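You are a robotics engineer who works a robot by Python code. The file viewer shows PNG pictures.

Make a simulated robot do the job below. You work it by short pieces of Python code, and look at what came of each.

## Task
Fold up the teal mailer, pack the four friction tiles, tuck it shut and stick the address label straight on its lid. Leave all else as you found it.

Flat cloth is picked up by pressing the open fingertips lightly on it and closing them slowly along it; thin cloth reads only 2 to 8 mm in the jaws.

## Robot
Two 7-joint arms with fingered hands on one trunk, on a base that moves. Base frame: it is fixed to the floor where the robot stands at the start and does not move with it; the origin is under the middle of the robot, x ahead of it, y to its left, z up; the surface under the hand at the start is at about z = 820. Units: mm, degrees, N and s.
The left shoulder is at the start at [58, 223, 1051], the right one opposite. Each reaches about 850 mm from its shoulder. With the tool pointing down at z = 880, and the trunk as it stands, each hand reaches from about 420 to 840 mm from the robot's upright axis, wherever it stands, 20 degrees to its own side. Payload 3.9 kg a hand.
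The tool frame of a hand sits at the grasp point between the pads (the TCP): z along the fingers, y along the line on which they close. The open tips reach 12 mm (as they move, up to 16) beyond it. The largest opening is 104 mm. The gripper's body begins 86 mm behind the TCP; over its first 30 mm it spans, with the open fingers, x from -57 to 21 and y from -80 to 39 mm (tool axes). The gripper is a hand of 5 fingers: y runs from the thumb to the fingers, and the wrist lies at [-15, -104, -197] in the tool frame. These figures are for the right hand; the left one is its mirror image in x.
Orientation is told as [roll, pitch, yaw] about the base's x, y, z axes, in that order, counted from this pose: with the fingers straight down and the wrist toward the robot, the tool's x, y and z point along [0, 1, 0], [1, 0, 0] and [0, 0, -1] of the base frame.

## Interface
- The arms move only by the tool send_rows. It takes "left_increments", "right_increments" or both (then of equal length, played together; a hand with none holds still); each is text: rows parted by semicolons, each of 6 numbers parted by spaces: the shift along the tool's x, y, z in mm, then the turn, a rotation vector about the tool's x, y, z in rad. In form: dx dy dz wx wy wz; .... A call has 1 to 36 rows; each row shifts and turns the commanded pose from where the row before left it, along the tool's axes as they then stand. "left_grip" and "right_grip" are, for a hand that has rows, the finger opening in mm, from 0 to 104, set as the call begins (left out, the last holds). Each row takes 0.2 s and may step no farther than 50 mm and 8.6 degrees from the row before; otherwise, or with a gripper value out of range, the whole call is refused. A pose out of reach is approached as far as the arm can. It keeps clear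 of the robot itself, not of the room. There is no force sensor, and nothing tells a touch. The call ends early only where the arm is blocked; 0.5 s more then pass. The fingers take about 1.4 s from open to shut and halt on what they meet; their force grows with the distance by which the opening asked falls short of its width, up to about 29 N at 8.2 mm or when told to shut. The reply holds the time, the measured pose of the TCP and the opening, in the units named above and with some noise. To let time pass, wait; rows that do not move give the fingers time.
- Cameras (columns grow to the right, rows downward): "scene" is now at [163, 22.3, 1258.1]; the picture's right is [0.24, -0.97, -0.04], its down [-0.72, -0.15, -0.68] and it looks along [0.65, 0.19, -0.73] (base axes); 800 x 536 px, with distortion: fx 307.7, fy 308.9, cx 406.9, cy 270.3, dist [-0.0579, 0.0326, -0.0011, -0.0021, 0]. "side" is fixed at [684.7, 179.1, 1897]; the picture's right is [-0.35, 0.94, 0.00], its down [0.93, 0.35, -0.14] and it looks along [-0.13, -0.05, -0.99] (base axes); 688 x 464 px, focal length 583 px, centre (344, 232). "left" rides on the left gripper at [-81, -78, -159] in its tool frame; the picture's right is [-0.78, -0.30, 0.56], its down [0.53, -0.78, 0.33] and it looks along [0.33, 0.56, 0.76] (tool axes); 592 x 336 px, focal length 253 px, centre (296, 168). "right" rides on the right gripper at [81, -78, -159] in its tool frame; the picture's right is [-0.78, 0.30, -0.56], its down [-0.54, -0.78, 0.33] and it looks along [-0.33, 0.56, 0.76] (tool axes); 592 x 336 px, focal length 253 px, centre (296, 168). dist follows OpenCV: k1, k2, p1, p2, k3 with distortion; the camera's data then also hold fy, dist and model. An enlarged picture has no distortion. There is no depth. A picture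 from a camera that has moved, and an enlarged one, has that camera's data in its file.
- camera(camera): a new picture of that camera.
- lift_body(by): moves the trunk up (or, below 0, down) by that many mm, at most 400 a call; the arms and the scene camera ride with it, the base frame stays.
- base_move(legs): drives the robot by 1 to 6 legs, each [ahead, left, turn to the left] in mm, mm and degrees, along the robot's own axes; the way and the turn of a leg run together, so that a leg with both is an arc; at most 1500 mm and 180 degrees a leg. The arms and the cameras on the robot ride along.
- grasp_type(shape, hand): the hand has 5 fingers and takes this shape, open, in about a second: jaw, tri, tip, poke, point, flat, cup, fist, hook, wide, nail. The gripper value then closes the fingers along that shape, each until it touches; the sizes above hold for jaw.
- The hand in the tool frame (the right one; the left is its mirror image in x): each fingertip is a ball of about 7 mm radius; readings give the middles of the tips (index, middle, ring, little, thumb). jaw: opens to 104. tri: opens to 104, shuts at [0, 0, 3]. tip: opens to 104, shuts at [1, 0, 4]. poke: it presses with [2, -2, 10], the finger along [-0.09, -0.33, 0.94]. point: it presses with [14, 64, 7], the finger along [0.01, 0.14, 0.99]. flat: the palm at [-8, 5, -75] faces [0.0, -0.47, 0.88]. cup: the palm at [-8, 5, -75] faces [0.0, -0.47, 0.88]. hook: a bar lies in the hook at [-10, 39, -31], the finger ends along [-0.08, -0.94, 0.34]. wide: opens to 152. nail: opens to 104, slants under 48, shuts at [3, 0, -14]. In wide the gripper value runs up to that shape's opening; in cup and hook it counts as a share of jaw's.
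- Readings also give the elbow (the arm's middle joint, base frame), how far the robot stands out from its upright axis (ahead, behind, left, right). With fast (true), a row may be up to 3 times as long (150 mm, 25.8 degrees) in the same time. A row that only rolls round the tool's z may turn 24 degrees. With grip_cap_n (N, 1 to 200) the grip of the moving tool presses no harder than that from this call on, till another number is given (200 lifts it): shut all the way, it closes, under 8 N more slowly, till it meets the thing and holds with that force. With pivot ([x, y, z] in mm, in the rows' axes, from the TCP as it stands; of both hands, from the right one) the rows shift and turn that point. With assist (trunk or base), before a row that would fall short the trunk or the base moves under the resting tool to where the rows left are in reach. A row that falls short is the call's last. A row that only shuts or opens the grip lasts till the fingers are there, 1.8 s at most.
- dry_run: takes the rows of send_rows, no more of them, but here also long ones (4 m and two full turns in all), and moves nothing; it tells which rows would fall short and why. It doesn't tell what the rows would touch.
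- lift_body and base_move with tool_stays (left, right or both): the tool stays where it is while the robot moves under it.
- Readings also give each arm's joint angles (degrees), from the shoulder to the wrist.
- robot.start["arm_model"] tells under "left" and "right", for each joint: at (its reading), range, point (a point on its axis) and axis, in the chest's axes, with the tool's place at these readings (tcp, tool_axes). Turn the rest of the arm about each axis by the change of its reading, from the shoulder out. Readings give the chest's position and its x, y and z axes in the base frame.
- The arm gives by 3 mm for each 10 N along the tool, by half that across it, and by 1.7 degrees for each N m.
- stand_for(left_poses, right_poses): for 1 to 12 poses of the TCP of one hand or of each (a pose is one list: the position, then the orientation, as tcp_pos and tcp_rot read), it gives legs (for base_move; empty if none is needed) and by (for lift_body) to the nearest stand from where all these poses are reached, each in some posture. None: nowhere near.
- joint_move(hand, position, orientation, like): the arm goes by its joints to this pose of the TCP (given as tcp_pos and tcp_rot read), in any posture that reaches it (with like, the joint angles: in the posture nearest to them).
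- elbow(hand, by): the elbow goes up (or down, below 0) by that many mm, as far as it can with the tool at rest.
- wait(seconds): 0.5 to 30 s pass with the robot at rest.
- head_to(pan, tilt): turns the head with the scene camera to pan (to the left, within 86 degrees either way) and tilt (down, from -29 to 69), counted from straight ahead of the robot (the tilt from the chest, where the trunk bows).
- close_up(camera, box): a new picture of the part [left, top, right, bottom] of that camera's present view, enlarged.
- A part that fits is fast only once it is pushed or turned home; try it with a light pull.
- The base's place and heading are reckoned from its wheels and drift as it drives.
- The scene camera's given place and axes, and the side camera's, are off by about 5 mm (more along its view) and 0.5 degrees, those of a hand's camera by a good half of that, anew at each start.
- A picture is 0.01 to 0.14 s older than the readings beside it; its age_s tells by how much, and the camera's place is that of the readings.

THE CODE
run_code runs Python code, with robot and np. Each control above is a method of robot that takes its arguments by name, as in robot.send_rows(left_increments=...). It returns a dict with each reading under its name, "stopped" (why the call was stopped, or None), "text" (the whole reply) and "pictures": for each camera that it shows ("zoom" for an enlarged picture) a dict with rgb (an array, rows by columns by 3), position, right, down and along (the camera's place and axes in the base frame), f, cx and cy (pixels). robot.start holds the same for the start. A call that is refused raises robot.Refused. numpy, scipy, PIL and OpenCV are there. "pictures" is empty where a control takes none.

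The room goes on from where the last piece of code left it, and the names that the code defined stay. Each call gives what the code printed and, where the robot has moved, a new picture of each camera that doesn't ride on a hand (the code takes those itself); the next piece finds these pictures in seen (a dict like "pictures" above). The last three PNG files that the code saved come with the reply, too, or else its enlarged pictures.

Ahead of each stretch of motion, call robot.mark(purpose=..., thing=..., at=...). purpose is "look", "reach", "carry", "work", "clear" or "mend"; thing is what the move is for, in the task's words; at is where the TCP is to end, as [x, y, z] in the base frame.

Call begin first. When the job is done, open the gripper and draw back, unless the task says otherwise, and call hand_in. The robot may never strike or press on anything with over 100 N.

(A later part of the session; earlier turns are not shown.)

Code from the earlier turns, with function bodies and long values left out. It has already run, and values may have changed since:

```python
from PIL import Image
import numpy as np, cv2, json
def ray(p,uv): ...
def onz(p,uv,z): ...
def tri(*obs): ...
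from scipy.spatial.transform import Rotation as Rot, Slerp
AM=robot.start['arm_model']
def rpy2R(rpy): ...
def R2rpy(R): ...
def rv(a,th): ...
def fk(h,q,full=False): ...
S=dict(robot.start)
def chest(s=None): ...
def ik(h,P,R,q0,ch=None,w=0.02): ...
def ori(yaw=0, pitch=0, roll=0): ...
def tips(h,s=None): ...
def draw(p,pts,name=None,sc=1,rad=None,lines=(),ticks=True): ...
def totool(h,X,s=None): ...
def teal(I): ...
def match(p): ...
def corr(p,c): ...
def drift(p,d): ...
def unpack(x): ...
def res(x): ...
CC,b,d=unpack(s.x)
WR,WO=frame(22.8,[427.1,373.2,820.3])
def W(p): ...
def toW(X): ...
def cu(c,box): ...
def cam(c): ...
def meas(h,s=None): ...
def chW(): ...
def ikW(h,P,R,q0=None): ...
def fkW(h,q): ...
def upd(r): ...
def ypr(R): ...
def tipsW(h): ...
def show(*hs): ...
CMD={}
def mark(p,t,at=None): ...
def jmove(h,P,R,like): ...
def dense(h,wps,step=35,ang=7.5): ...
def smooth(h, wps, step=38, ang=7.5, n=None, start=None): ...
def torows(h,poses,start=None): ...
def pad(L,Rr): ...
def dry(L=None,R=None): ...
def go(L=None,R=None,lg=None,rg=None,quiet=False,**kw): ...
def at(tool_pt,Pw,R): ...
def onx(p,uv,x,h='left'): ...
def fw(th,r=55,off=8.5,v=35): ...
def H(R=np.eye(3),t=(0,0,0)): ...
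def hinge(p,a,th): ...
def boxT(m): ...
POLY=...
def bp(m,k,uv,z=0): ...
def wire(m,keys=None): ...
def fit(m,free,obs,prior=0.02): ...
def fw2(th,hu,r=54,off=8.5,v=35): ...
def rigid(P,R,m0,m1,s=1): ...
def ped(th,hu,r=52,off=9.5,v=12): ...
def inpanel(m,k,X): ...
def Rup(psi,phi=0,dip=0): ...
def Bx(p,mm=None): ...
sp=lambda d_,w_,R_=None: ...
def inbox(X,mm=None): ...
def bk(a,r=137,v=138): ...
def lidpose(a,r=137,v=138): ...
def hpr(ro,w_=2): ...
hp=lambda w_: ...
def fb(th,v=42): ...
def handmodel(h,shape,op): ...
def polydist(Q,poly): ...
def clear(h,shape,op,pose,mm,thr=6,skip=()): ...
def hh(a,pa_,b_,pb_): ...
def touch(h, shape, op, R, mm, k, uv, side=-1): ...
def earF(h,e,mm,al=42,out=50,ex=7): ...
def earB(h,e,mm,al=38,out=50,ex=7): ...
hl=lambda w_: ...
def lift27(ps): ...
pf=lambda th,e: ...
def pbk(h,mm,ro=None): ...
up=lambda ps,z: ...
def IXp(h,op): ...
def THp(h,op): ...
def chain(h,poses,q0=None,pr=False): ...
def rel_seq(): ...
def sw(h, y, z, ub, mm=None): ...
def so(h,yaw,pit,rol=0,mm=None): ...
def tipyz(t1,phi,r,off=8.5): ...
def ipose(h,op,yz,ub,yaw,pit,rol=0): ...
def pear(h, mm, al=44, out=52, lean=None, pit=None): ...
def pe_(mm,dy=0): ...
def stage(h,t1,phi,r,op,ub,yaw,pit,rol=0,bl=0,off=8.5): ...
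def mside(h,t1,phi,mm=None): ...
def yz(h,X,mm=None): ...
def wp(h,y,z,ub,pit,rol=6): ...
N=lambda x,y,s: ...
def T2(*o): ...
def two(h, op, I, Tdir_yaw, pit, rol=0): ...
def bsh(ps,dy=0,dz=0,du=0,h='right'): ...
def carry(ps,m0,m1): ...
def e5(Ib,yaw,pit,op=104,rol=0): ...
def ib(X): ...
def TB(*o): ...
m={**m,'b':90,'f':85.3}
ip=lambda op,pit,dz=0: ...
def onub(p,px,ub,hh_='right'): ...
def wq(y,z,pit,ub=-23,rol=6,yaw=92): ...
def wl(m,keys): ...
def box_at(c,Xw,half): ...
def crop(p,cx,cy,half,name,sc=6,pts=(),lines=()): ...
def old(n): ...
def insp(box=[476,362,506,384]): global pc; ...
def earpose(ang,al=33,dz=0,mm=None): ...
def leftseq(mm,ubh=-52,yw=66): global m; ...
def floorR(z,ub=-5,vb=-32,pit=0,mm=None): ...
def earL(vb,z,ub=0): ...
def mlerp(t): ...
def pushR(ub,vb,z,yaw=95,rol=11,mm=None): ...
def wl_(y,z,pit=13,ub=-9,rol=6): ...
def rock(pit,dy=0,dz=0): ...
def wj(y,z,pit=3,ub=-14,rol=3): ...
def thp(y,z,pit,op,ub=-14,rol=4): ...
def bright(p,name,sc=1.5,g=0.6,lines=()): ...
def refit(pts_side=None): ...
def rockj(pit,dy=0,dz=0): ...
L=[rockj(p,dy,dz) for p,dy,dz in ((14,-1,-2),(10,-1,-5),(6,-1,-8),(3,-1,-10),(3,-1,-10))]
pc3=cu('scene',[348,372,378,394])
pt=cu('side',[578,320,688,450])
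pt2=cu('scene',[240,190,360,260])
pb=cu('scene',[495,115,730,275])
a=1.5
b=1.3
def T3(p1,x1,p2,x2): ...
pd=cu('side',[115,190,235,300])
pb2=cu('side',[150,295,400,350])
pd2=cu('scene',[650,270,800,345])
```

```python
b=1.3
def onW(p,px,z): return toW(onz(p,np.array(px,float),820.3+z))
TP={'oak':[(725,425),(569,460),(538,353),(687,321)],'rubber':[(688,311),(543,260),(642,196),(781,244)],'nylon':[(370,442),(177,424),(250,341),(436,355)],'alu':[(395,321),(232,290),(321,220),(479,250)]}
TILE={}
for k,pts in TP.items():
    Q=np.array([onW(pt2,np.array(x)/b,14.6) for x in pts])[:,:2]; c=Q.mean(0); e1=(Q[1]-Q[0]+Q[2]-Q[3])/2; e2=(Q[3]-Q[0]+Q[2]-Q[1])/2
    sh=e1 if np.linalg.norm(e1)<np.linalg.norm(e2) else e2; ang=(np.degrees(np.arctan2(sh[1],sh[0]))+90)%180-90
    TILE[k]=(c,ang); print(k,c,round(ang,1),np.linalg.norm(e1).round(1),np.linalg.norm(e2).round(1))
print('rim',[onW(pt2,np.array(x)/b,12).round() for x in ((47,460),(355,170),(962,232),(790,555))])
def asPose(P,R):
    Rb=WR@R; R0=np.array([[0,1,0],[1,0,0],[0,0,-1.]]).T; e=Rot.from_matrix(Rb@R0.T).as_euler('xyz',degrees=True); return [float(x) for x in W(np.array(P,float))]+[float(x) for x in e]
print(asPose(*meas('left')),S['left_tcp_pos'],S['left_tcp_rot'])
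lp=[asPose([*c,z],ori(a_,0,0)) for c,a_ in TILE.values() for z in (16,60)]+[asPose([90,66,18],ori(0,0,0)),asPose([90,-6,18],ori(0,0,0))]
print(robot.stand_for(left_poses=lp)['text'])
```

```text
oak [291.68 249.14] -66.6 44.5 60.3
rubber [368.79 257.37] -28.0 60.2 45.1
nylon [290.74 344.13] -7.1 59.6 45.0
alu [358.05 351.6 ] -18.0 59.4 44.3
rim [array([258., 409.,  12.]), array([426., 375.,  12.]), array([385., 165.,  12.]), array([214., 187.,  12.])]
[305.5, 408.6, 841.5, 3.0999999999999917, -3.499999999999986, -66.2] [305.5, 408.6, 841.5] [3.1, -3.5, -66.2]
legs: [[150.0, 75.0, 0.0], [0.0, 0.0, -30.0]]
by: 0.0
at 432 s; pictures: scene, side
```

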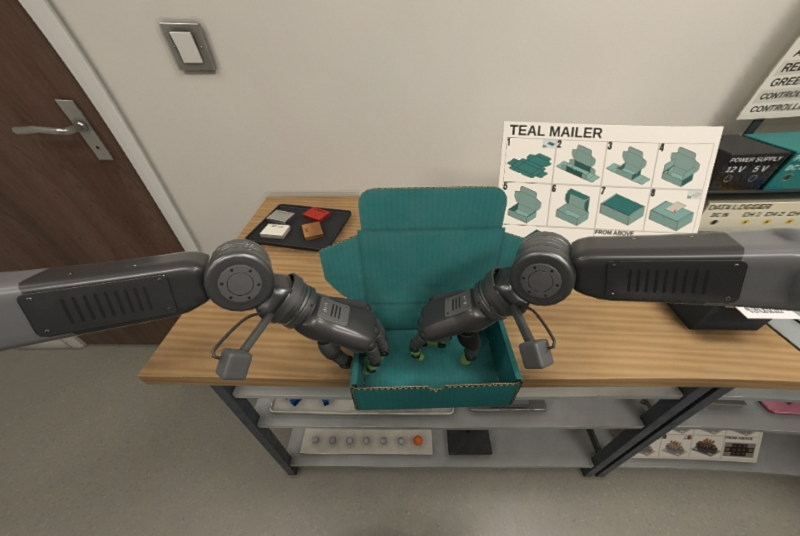

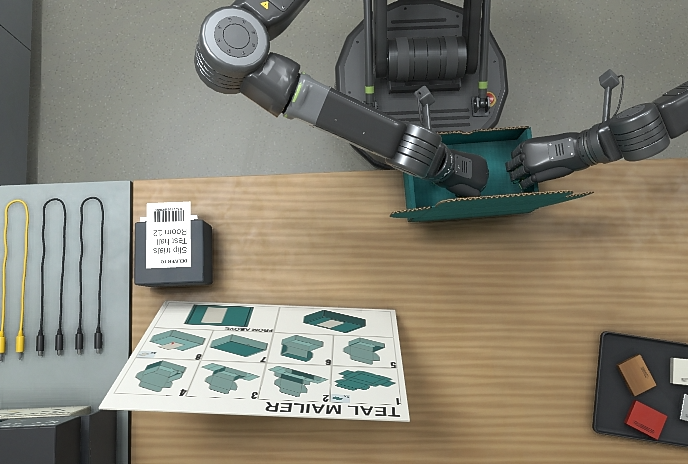

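```python
import inspect
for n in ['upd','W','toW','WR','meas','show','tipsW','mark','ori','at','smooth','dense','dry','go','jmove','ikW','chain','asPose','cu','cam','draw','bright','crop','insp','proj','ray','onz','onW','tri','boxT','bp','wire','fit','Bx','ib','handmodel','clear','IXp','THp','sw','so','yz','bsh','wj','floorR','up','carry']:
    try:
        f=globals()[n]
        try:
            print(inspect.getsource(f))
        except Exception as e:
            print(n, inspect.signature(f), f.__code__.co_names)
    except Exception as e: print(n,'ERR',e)
print(m)
print(TILE)
print(CMD)
print(S.keys())
```

```text
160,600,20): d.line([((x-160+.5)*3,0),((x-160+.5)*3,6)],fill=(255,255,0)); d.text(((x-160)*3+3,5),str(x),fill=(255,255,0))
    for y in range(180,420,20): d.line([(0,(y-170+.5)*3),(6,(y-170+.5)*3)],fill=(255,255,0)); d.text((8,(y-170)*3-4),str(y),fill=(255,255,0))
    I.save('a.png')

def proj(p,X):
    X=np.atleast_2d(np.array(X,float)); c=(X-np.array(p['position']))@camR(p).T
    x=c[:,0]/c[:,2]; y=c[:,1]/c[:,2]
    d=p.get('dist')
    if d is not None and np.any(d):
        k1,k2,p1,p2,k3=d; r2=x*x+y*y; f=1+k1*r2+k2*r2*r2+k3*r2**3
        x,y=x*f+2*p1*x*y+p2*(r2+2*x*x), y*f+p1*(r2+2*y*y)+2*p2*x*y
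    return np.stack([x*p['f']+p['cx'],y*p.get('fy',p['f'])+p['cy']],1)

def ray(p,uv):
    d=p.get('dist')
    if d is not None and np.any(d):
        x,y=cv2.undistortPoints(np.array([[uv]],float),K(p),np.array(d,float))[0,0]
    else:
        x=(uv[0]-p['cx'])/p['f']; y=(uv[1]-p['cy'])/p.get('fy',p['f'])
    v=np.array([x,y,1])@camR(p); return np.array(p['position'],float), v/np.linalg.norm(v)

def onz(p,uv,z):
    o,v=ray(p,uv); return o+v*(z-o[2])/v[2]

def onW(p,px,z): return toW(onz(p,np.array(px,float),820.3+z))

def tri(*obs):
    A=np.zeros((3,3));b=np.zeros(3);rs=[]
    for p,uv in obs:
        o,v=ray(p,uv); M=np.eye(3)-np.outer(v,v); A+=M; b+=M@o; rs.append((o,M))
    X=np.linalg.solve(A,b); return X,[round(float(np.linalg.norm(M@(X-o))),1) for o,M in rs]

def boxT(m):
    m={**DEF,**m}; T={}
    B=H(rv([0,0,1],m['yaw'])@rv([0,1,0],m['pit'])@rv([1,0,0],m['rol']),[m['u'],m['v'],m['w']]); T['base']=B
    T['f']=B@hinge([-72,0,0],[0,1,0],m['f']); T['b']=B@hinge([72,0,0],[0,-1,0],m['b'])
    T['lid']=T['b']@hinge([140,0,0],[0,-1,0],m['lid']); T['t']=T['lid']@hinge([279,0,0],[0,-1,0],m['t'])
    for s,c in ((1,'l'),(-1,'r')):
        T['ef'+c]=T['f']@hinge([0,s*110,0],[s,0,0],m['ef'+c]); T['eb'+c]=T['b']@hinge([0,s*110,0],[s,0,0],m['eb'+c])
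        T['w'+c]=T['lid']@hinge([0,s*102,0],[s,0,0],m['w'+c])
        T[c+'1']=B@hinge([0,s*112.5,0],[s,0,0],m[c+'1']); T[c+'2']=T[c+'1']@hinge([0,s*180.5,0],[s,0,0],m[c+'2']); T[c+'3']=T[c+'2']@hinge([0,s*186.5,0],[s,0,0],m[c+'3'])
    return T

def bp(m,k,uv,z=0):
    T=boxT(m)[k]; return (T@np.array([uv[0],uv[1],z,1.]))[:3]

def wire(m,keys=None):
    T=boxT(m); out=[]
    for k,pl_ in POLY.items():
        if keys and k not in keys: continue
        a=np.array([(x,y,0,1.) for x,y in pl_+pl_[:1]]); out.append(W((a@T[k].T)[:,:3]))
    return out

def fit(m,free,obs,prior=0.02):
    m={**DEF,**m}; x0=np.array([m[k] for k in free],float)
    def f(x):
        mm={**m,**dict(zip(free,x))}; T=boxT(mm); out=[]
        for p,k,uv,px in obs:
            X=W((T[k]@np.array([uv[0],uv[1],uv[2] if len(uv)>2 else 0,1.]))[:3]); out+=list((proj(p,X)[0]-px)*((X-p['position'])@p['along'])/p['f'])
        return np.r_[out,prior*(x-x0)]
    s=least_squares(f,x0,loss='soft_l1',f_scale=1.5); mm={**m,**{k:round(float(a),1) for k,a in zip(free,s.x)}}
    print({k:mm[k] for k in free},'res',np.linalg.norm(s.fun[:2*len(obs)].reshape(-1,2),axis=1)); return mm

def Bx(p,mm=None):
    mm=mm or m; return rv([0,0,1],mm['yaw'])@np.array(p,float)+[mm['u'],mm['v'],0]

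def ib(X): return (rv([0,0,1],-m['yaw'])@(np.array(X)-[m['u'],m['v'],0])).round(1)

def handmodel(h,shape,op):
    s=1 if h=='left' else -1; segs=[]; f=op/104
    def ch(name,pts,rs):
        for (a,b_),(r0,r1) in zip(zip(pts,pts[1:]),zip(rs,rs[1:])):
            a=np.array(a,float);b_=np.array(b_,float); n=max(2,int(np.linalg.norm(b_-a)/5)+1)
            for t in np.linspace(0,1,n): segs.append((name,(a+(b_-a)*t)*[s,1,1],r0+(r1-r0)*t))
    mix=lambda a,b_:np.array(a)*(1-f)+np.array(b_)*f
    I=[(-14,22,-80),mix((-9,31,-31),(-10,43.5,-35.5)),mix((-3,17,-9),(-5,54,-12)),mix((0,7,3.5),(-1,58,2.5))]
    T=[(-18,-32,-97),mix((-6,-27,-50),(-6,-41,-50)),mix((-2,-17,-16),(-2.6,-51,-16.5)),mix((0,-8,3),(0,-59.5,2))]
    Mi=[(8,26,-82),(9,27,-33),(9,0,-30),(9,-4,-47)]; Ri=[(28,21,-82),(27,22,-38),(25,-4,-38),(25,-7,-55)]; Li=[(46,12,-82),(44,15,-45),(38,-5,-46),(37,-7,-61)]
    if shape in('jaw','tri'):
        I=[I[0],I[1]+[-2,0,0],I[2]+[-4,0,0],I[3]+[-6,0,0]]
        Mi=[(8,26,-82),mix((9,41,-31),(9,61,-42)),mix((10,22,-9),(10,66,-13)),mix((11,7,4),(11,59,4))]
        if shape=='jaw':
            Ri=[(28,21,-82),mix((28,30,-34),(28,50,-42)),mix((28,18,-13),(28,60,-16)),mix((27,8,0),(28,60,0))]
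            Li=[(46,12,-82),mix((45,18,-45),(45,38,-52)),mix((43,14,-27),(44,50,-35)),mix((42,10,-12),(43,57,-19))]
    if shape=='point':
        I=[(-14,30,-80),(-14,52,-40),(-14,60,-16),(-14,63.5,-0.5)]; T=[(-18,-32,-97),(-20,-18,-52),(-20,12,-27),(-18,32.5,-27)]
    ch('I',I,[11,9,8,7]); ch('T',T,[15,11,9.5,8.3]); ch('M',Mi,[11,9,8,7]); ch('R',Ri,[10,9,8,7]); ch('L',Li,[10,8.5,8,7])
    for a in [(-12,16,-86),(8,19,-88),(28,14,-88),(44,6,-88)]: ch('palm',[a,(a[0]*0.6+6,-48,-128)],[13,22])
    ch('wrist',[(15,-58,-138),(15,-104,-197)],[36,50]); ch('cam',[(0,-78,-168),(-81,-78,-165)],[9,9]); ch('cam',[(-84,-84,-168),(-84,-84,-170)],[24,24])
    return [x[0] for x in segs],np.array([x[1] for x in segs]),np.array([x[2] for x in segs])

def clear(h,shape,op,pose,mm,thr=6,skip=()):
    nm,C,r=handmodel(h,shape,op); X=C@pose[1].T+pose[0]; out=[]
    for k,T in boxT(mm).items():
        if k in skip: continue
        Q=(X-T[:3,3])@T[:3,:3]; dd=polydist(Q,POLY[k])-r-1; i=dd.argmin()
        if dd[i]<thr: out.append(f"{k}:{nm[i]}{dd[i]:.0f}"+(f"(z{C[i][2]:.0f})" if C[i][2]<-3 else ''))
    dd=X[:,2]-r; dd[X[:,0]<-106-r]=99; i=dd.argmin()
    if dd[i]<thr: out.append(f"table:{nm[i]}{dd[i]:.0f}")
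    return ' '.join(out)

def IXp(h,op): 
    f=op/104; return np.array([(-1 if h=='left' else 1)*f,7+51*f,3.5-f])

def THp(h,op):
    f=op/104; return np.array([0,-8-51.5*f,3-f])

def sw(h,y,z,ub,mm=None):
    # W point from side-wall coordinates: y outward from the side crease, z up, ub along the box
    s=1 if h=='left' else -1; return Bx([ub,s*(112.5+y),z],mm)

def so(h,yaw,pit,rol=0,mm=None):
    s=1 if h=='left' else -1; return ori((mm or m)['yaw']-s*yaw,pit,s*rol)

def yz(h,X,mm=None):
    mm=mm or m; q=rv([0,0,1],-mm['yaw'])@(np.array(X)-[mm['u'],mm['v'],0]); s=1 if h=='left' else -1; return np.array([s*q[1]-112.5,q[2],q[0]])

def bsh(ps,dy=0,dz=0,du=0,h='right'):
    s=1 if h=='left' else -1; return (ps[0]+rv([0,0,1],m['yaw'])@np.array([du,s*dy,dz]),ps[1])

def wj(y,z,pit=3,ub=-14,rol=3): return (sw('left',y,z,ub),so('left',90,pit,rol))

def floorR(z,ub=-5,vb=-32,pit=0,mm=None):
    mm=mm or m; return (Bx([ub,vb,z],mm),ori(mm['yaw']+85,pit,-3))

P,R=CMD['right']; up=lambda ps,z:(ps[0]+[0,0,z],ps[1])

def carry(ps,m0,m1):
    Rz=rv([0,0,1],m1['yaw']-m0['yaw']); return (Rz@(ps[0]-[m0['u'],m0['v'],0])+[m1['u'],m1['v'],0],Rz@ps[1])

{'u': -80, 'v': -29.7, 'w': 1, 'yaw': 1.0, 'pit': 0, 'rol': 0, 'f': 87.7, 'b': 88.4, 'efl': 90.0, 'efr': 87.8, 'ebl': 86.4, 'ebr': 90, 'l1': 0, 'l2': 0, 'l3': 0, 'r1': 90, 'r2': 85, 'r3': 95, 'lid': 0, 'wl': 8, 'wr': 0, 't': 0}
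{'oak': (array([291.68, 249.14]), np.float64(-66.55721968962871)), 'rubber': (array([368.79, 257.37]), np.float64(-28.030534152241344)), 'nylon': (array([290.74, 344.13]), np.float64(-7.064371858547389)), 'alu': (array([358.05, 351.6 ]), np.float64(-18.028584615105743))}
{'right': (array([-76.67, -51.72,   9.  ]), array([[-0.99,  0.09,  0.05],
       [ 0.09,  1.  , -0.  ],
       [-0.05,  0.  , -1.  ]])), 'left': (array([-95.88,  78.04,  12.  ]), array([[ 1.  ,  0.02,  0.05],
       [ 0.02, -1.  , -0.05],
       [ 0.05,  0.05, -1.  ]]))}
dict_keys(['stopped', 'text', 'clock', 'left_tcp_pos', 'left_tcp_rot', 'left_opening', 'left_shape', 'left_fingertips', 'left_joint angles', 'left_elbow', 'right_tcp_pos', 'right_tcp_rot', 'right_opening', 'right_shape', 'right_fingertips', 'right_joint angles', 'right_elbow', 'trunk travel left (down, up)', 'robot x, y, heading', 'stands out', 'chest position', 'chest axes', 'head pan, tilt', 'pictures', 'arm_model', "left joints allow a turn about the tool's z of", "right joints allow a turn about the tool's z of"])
at 432 s; pictures: none, as the robot has not moved
```

```python
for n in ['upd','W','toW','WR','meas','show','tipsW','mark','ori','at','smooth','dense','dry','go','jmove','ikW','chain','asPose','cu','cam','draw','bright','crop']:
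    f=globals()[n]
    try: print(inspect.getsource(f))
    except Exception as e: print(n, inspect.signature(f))
print(POLY)
a=cam('scene'); b=cam('side')
from PIL import Image
Image.fromarray(a['rgb']).resize((1600,1072),Image.LANCZOS).save('a.png'); Image.fromarray(b['rgb']).resize((1376,928),Image.LANCZOS).save('b.png')
```

```text
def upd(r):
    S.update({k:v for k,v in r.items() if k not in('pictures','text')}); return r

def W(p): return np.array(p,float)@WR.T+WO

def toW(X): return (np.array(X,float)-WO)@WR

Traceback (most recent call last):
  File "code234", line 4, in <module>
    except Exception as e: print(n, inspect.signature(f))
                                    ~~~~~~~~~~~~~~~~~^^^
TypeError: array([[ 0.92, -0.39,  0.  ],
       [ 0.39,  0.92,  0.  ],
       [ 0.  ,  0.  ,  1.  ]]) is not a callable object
at 432 s; pictures: none, as the robot has not moved
```

```python
print(POLY)
a=cam('scene'); b=cam('side')
from PIL import Image
Image.fromarray(a['rgb']).resize((1600,1072),Image.LANCZOS).save('a.png'); Image.fromarray(b['rgb']).resize((1376,928),Image.LANCZOS).save('b.png')
```

```text
{'base': [(-72, -112.5), (72, -112.5), (72, 112.5), (-72, 112.5)], 'f': [(-72, -110), (-139, -110), (-139, -10), (-129, 0), (-139, 10), (-139, 110), (-72, 110)], 'b': [(72, -110), (140, -110), (140, 110), (72, 110)], 'lid': [(140, -102), (279, -102), (279, 102), (140, 102)], 't': [(279, -97), (322, -97), (335, -91), (340, -79), (340, 79), (335, 91), (322, 97), (279, 97)], 'efl': [(-75, 110), (-137, 110), (-134, 152), (-121, 178), (-79, 178), (-75, 174)], 'ebl': [(75, 110), (137, 110), (134, 152), (121, 178), (79, 178), (75, 174)], 'wl': [(141, 102), (144, 116), (153, 129), (173, 146), (200, 160), (252, 160), (272, 102)], 'l1': [(-73, 112.5), (73, 112.5), (73, 180.5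), (-73, 180.5)], 'l2': [(-69, 180.5), (69, 180.5), (69, 186.5), (-69, 186.5)], 'l3': [(-69, 186.5), (69, 186.5), (66.5, 251.5), (52, 251.5), (50, 255), (26, 255), (24, 251.5), (-24, 251.5), (-26, 255), (-50, 255), (-52, 251.5), (-66.5, 251.5)], 'efr': [(-75, -110), (-137, -110), (-134, -152), (-121, -178), (-79, -178), (-75, -174)], 'ebr': [(75, -110), (137, -110), (134, -152), (121, -178), (79, -178), (75, -174)], 'wr': [(141, -102), (144, -116), (153, -129), (173, -146), (200, -160), (252, -160), (272, -102)], 'r1': [(-73, -112.5), (73, -112.5), (73, -180.5), (-73, -180.5)], 'r2': [(-69, -180.5), (69, -180.5), (69, -186.5), (-69, -186.5)], 'r3': [(-69, -186.5), (69, -186.5), (66.5, -251.5), (52, -251.5), (50, -255), (26, -255), (24, -251.5), (-24, -251.5), (-26, -255), (-50, -255), (-52, -251.5), (-66.5, -251.5)]}
at 432 s; pictures: a.png, b.png
```

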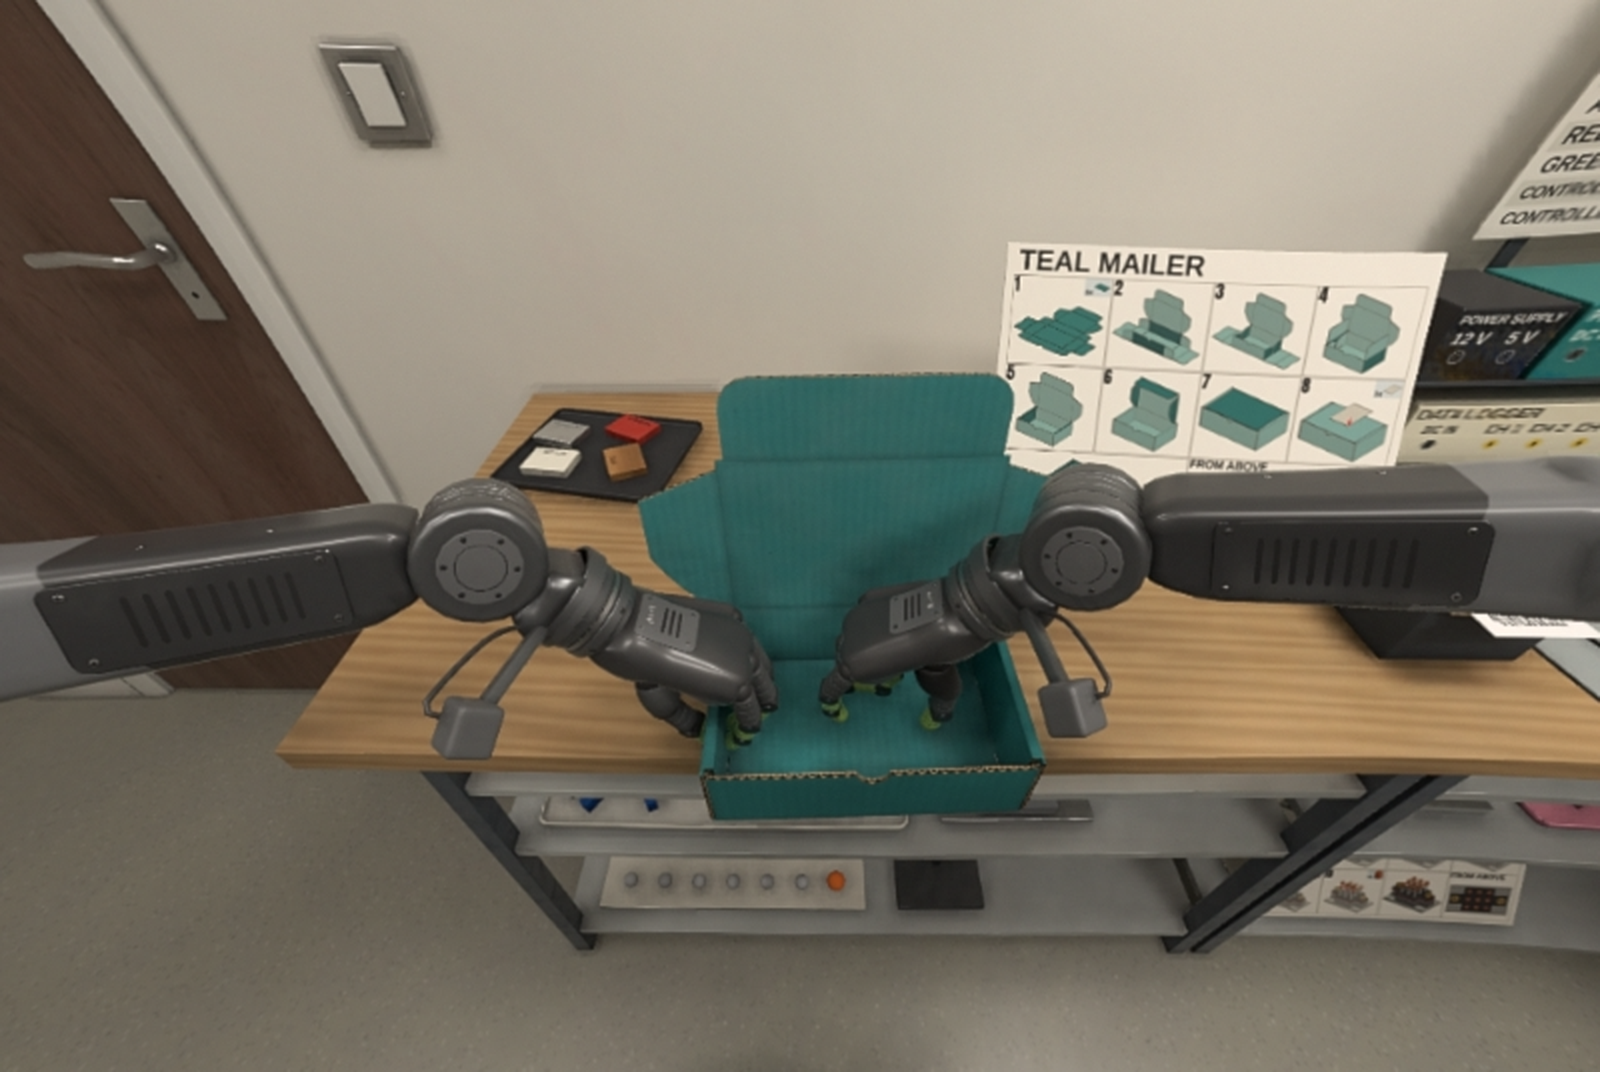

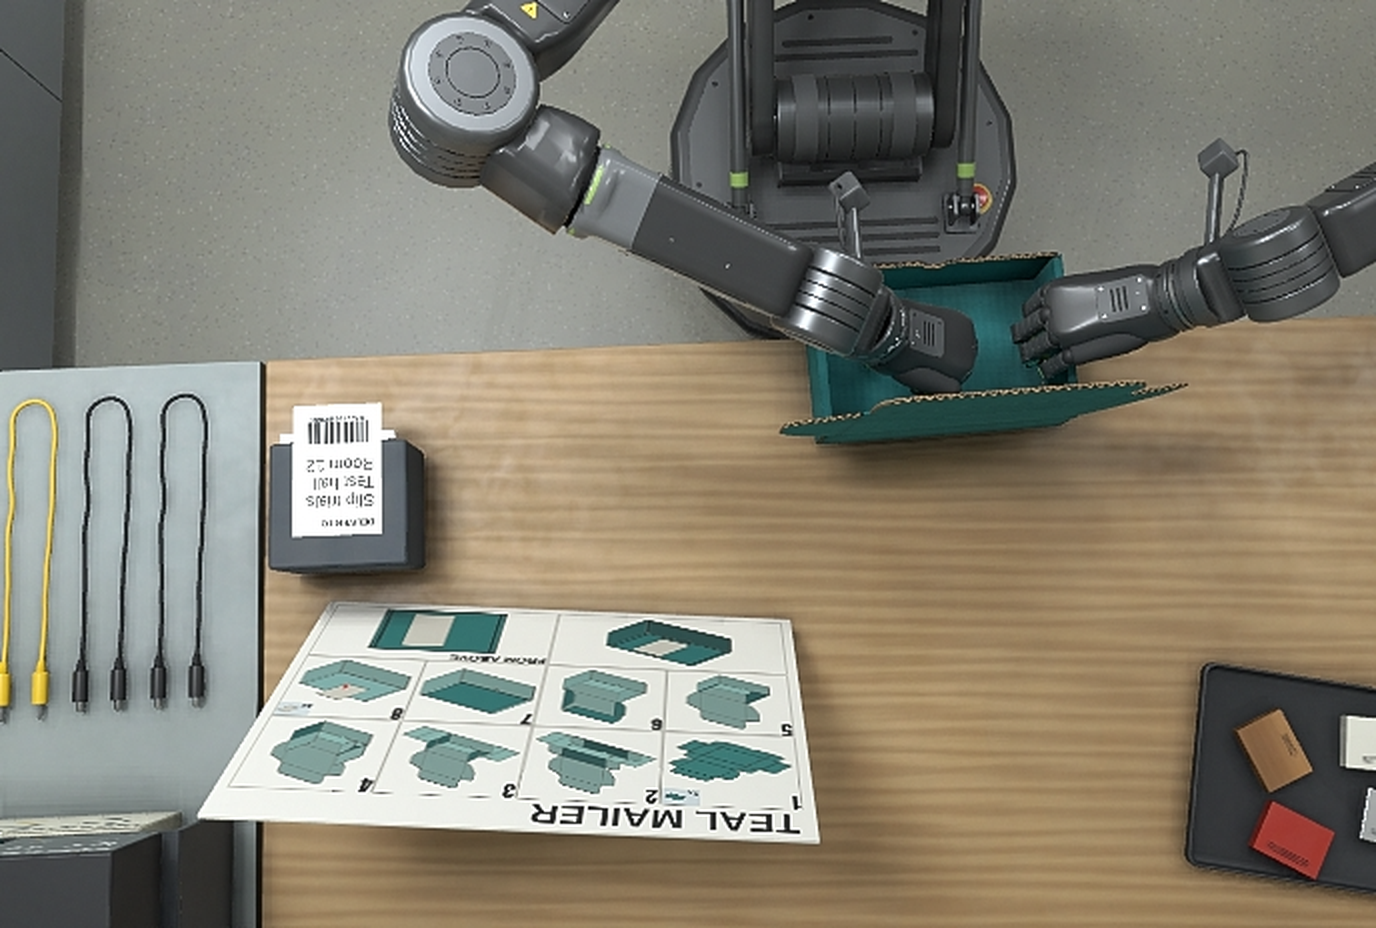

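```python
print(CC)
print(AM['left']['range'], AM['right']['range'])
print(S['stands out'],S['robot x, y, heading'],S['chest position'])
m.update(l1=90,l2=85,l3=95,v=-32,yaw=1.5,wl=4.5)
def tpose(k,z=16,pit=0): 
    c,y=TILE[k]; return (np.array([c[0],c[1],z]),ori(y,pit,0))
for du,dv in [(125,50),(125,75),(140,60),(150,75)]:
    print('base',du,dv)
    for k in TILE:
        P,R=tpose(k); 
        q,e=ikW('left',P-[du,dv,0],R); print('  ',k,q.round(),round(e,1))
    for vb in (36,-36):
        q,e=ikW('left',np.array([80+5,30+vb,20])-[du,dv,0],ori(0)); print('   place',vb,q.round(),round(e,1))
        q,e=ikW('left',np.array([80+5,30+vb,110])-[du,dv,0],ori(0)); print('   above',vb,q.round(),round(e,1))
```

```text
{'scene': array([-2.93, -3.48,  5.71, -0.13,  0.32, -0.26]), 'side': array([ 6.  , -1.04, -3.67,  0.25, -0.16, -0.03]), 'left': array([-1.61,  0.92, -2.07,  0.14, -0.3 , -0.05]), 'right': array([ 1.35, -3.  , -2.33,  0.01,  0.05, -0.2 ])}
[[-66.0, 170.0], [-23.0, 147.0], [-147.0, 147.0], [2.0, 144.0], [-164.0, 164.0], [-115.0, 115.0], [-172.0, 172.0]] [[-66.0, 170.0], [-23.0, 147.0], [-147.0, 147.0], [2.0, 144.0], [-164.0, 164.0], [-115.0, 115.0], [-172.0, 172.0]]
[510.0, 425.0, 528.0, 486.0] [-57.3, 164.8, 23.5] [-39.7, 171.7, 1057.8]
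base 125 50
   oak [ 98.  22. -92.  31. 125. -69. -65.] 0.1
   rubber [ 98.   8. -92.   8. 113. -56. -35.] 1.8
   nylon [ 110.   41. -113.   67.   90.  -43.   23.] 0.0
   alu [ 100.   23. -102.   23.  115.  -51.  -24.] 0.1
   place 36 [101.  23. -95. 114.  53. -86.  92.] 0.0
   above 36 [ 121.   23. -100.  112.   71.  -81.   92.] 0.0
   place -36 [104.  10. -97. 104.  56. -86.  97.] 0.0
   above -36 [ 124.   10. -102.  103.   75.  -79.   96.] 0.0
base 125 75
   oak [ 99.  21. -93.  34. 124. -67. -62.] 0.1
   rubber [ 98.   6. -98.   9. 117. -55. -32.] 0.8
   nylon [ 109.   39. -112.   69.   87.  -44.   28.] 0.0
   alu [ 101.   23. -104.   29.  113.  -49.  -18.] 0.1
   place 36 [102.  19. -96. 111.  54. -87.  94.] 0.0
   above 36 [ 122.   18. -100.  109.   72.  -81.   93.] 0.0
   place -36 [105.   6. -98. 100.  57. -85.  98.] 0.0
   above -36 [ 125.    5. -103.   99.   76.  -78.   96.] 0.0
base 140 60
   oak [ 99.  27. -94.  43. 124. -65. -59.] 0.0
   rubber [ 101.   18. -103.   31.  114.  -50.  -21.] 0.0
   nylon [ 109.   43. -111.   73.   84.  -45.   28.] 0.0
   alu [ 103.   29. -106.   38.  112.  -47.  -14.] 0.0
   place 36 [101.  22. -95. 116.  53. -89.  95.] 0.0
   above 36 [122.  21. -99. 114.  72. -82.  95.] 0.0
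   place -36 [104.   9. -97. 106.  56. -88.  99.] 0.0
   above -36 [ 125.    8. -102.  104.   75.  -80.   98.] 0.0
base 150 75
   oak [100.  29. -95.  49. 123. -62. -55.] 0.0
   rubber [ 103.   20. -105.   39.  112.  -47.  -15.] 0.0
   nylon [ 109.   44. -109.   77.   80.  -46.   33.] 0.0
   alu [ 105.   31. -109.   46.  109.  -45.   -7.] 0.0
   place 36 [101.  19. -95. 116.  53. -90.  98.] 0.0
   above 36 [123.  18. -99. 114.  72. -83.  97.] 0.0
   place -36 [105.   6. -98. 105.  57. -88. 101.] 0.0
   above -36 [ 126.    5. -102.  103.   77.  -80.  100.] 0.0
at 432 s; pictures: none, as the robot has not moved
```

```python
P,R=CMD['right']
wps=[(P+[-3,0,45],R),(P+[-12,-8,100],R),(np.array([-110,-140,140.]),ori(65,3,0)),(np.array([-115,-225,150.]),ori(45,5,0))]
Rr=smooth('right',wps)
for ps in Rr: print(ps[0].round(),clear('right','tip',55,ps,m,thr=10))
PL,RL=CMD['left']
L=[(PL+[0,0,z],RL) for z in np.interp(range(len(Rr)),[0,2,len(Rr)-3,len(Rr)-1],[2,7.5,7.5,10.5])]
print(dry(L,Rr))
```

```text
[-78. -52.  27.] 
[-80. -52.  61.] 
[-86. -56.  97.] 
[-92. -67. 117.] 
[-101.  -93.  129.] 
[-108. -125.  137.] 
[-111. -153.  142.] 
[-113. -181.  147.] 
[-115. -209.  150.] 
[-115. -225.  150.] 
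every row is in reach
left fingertips at the last pose, as now bent (base frame): [[306.0, 397.0, 842.0], [320.0, 403.0, 844.0], [335.0, 409.0, 847.0], [348.0, 415.0, 859.0], [303.0, 415.0, 842.0]]
right fingertips at the last pose, as now bent (base frame): [[421.0, 155.0, 969.0], [413.0, 111.0, 1017.0], [427.0, 102.0, 1024.0], [436.0, 96.0, 1031.0], [394.0, 88.0, 964.0]]
at 432 s; pictures: scene, side
```

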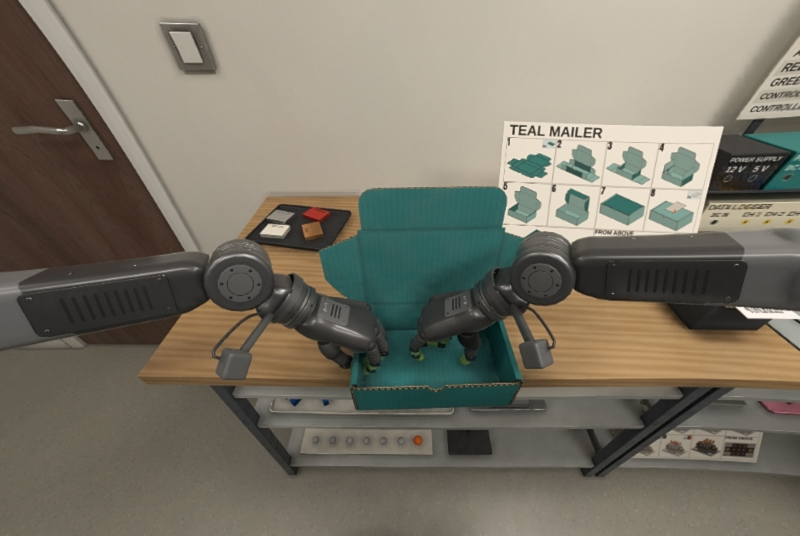

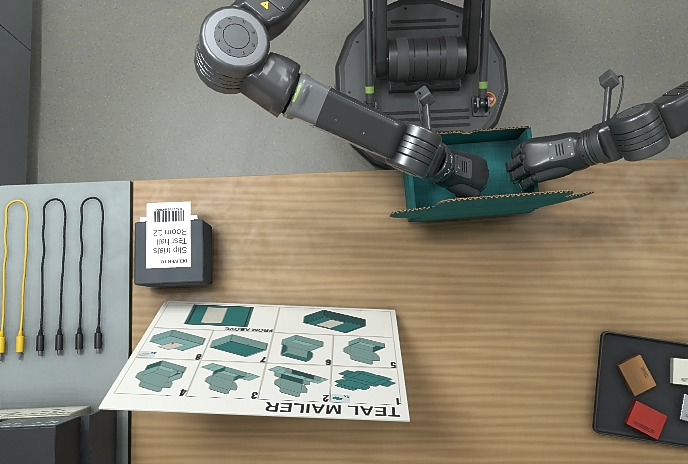

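```python
mark('clear','teal mailer',Rr[-1][0])
go(L,Rr)
p=cu('scene',[320,280,540,425]); bright(p,'a.png',1.5)
p2=cu('side',[385,105,625,250]); bright(p2,'b.png',1.5)
```

```text
left P[-97.77  79.39  25.2 ] ypr[-88.9   3.    2.9] open 9.3 q[ 109   49 -104  114  112  -44  -35] err[-1.89  1.35  2.7 ] [-0.    0.1   0.09]
    tips I [-102.46   67.42   22.06] M [-88.02  68.46  23.26] R [-70.98  70.44  27.95] L [-55.74  71.02  41.24] T [-98.35  86.41  23.61]
right P[-115.21 -222.98  150.5 ] ypr[44.9  5.   0.2] open 53.6 q[ 145   76 -117  129  104  -56    8] err[-0.21  2.02  0.5 ] [ 0.14  0.14 -0.08]
    tips I [ -90.74 -198.43  149.02] M [-114.59 -235.58  196.71] R [-105.47 -249.69  204.57] L [ -99.29 -257.96  210.94] T [-139.31 -247.68  144.47]
at 435 s; pictures: scene, side, a.png, b.png
```

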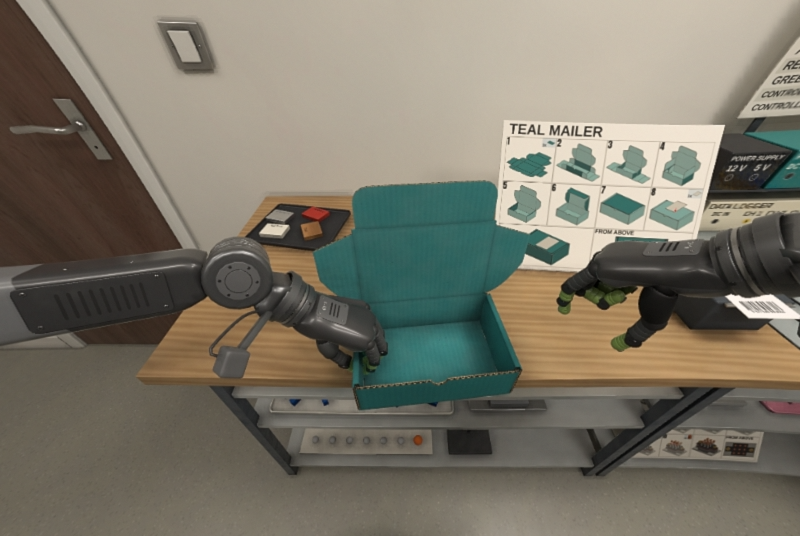

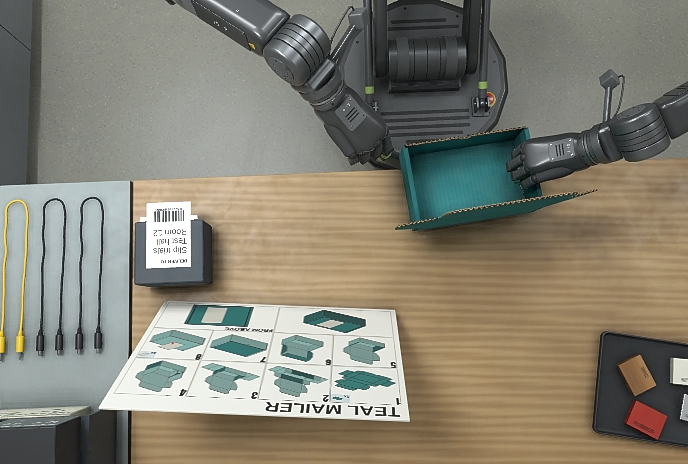

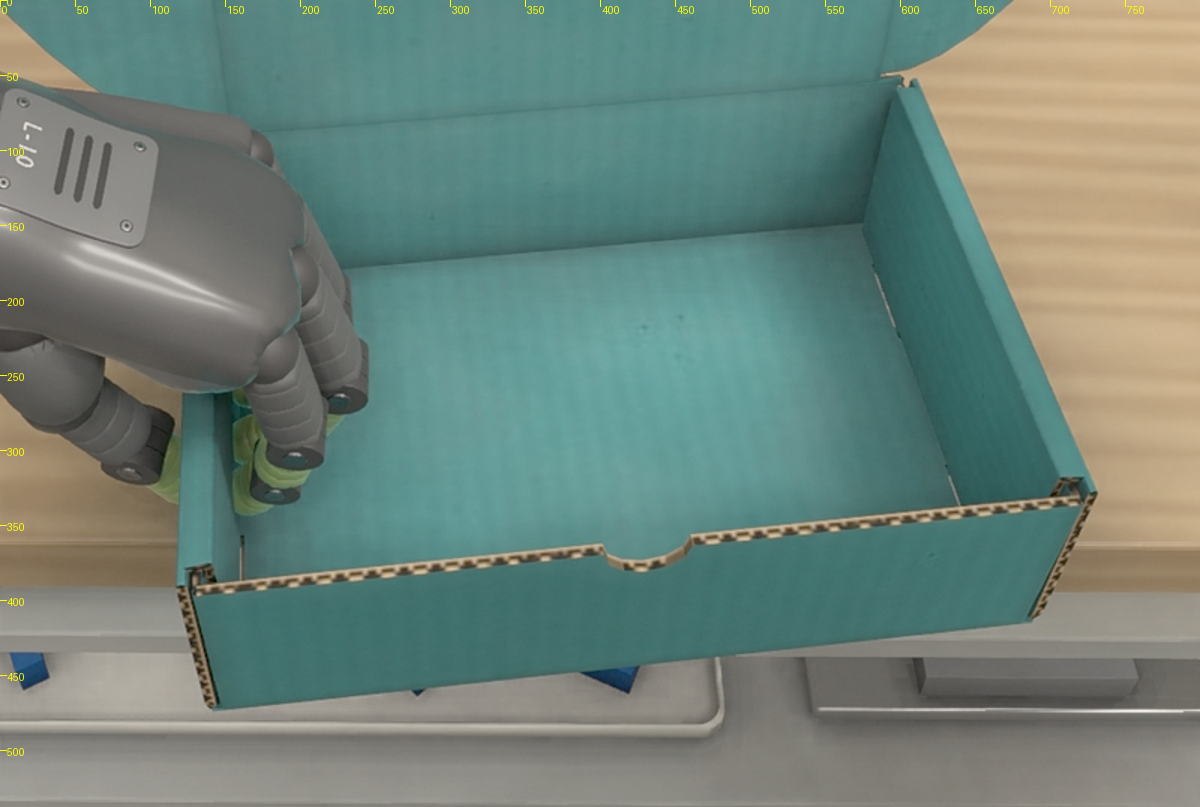

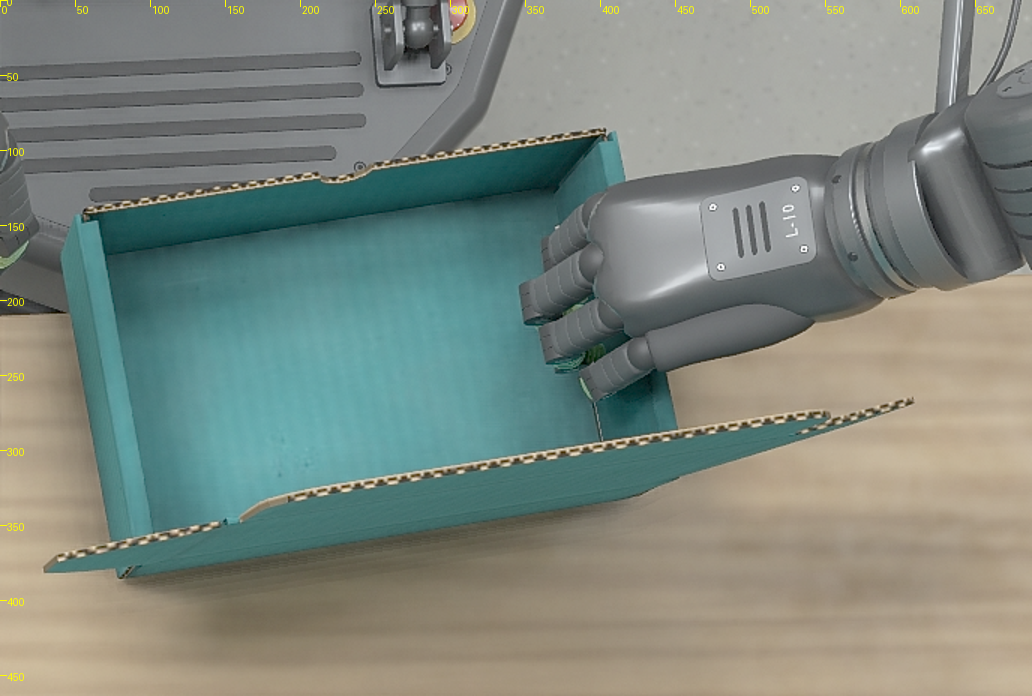

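```python
ref_side=cu('side',[115,190,235,300]); ref_scene=cam('scene')
mark('carry','teal mailer',CMD['left'][0]+[145,65,0])
cm={h:CMD[h] for h in CMD}; me={h:meas(h) for h in CMD}
r=upd(robot.base_move(legs=[[145,65,0]])); print(r['text'])
for h in CMD:
    P1,R1=meas(h); Rd=R1@me[h][1].T
    CMD[h]=(P1+Rd@(cm[h][0]-me[h][0]),Rd@cm[h][1])
show()
```

```text
clock: 437.1
left_tcp_pos: [417.3, 525.4, 844.1]
left_tcp_rot: [2.8, -3.0, -66.1]
left_opening: 9.3
left_shape: jaw
left_fingertips: [[-5.1, 11.7, 3.5], [10.7, 10.9, 2.8], [26.7, 9.6, -0.9], [42.6, 10.0, -13.4], [-0.5, -7.1, 1.2]]
left_joint angles: [109.1, 48.9, -104.3, 114.3, 112.4, -44.6, -35.4]
left_elbow: [136.4, 815.2, 1082.0]
right_tcp_pos: [518.1, 240.6, 970.3]
right_tcp_rot: [0.3, -4.9, 67.7]
right_opening: 53.6
right_shape: tip
right_fingertips: [[0.1, 34.4, 4.5], [-9.2, -4.4, -46.8], [-25.6, -7.2, -55.0], [-35.8, -8.1, -61.5], [-0.5, -34.9, 3.0]]
right_joint angles: [145.2, 76.3, -116.8, 128.5, 103.8, -55.9, 7.9]
right_elbow: [386.9, -163.1, 1109.8]
trunk travel left (down, up): [-175.0, 216.0]
robot x, y, heading: [55.8, 282.3, 23.7]
stands out: [489.0, 423.0, 527.0, 609.0]
chest position: [72.8, 288.5, 1057.2]
chest axes: [[0.9056, 0.3892, -0.1685], [-0.3948, 0.9188, 0.0002], [0.1549, 0.0663, 0.9857]]
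head pan, tilt: [0.2, 32.0]
left P[ 49.95 144.11  23.8 ] ypr[-88.9   3.    2.8] open 9.3 q[ 109   49 -104  114  112  -45  -35] err[-1.89  1.35  2.7 ] [-0.    0.1   0.09]
    tips I [ 45.25 132.13  20.67] M [ 60.98 133.31  22.1 ] R [ 76.75 135.15  26.5 ] L [ 92.01 135.73  39.77] T [ 49.37 151.12  22.21]
right P[  32.5 -157.5  150. ] ypr[44.9  4.9  0.3] open 53.6 q[ 145   76 -117  128  104  -56    8] err[-0.21  2.02  0.5 ] [ 0.14  0.14 -0.08]
    tips I [  56.97 -132.95  148.46] M [  33.24 -170.11  196.2 ] R [  42.38 -184.21  204.05] L [  48.58 -192.48  210.4 ] T [   8.4  -182.21  144.03]
at 437 s; pictures: scene, side, 767_zoom.png
```

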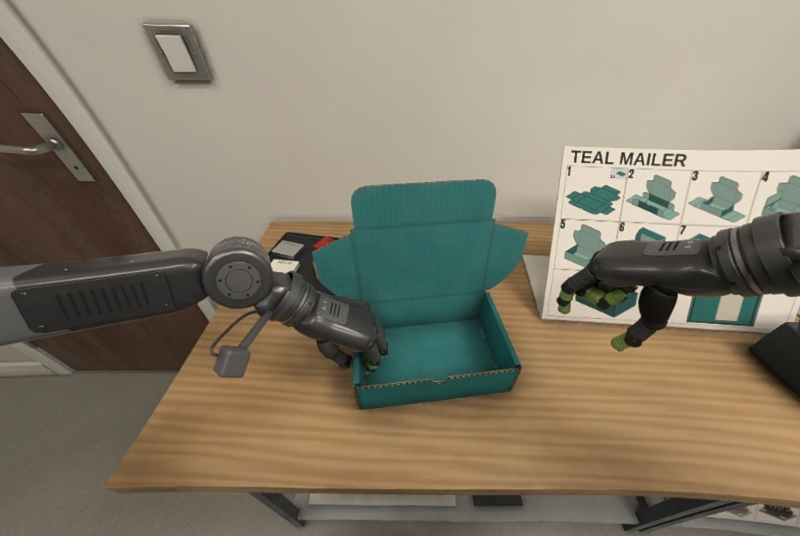

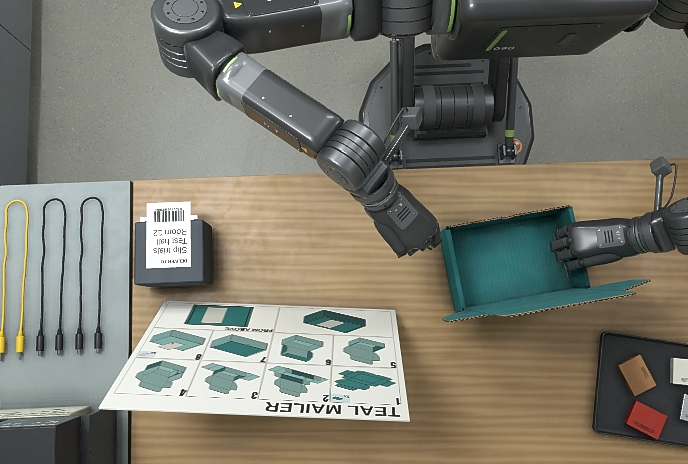

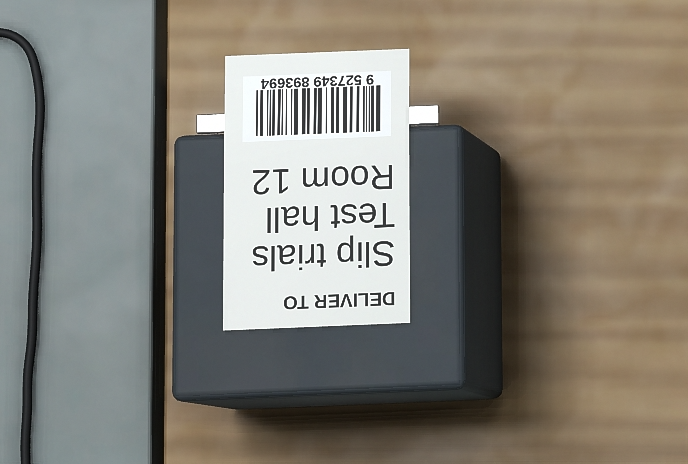

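```python
m.update(u=72,v=33,yaw=5.5)
p=cu('scene',[300,170,560,420]); bright(p,'a.png',1.6,lines=wire(m,['base','f','b','lid','wl','wr','t','l2','r2']))
p2=cu('side',[430,190,660,340]); bright(p2,'b.png',1.8,lines=wire(m,['base','f','b','lid','wl','wr','t','l2','r2']))
print(p['rgb'].shape,p2['rgb'].shape)
```

```text
(538, 800, 3) (464, 688, 3)
at 437 s; pictures: a.png, b.png
```

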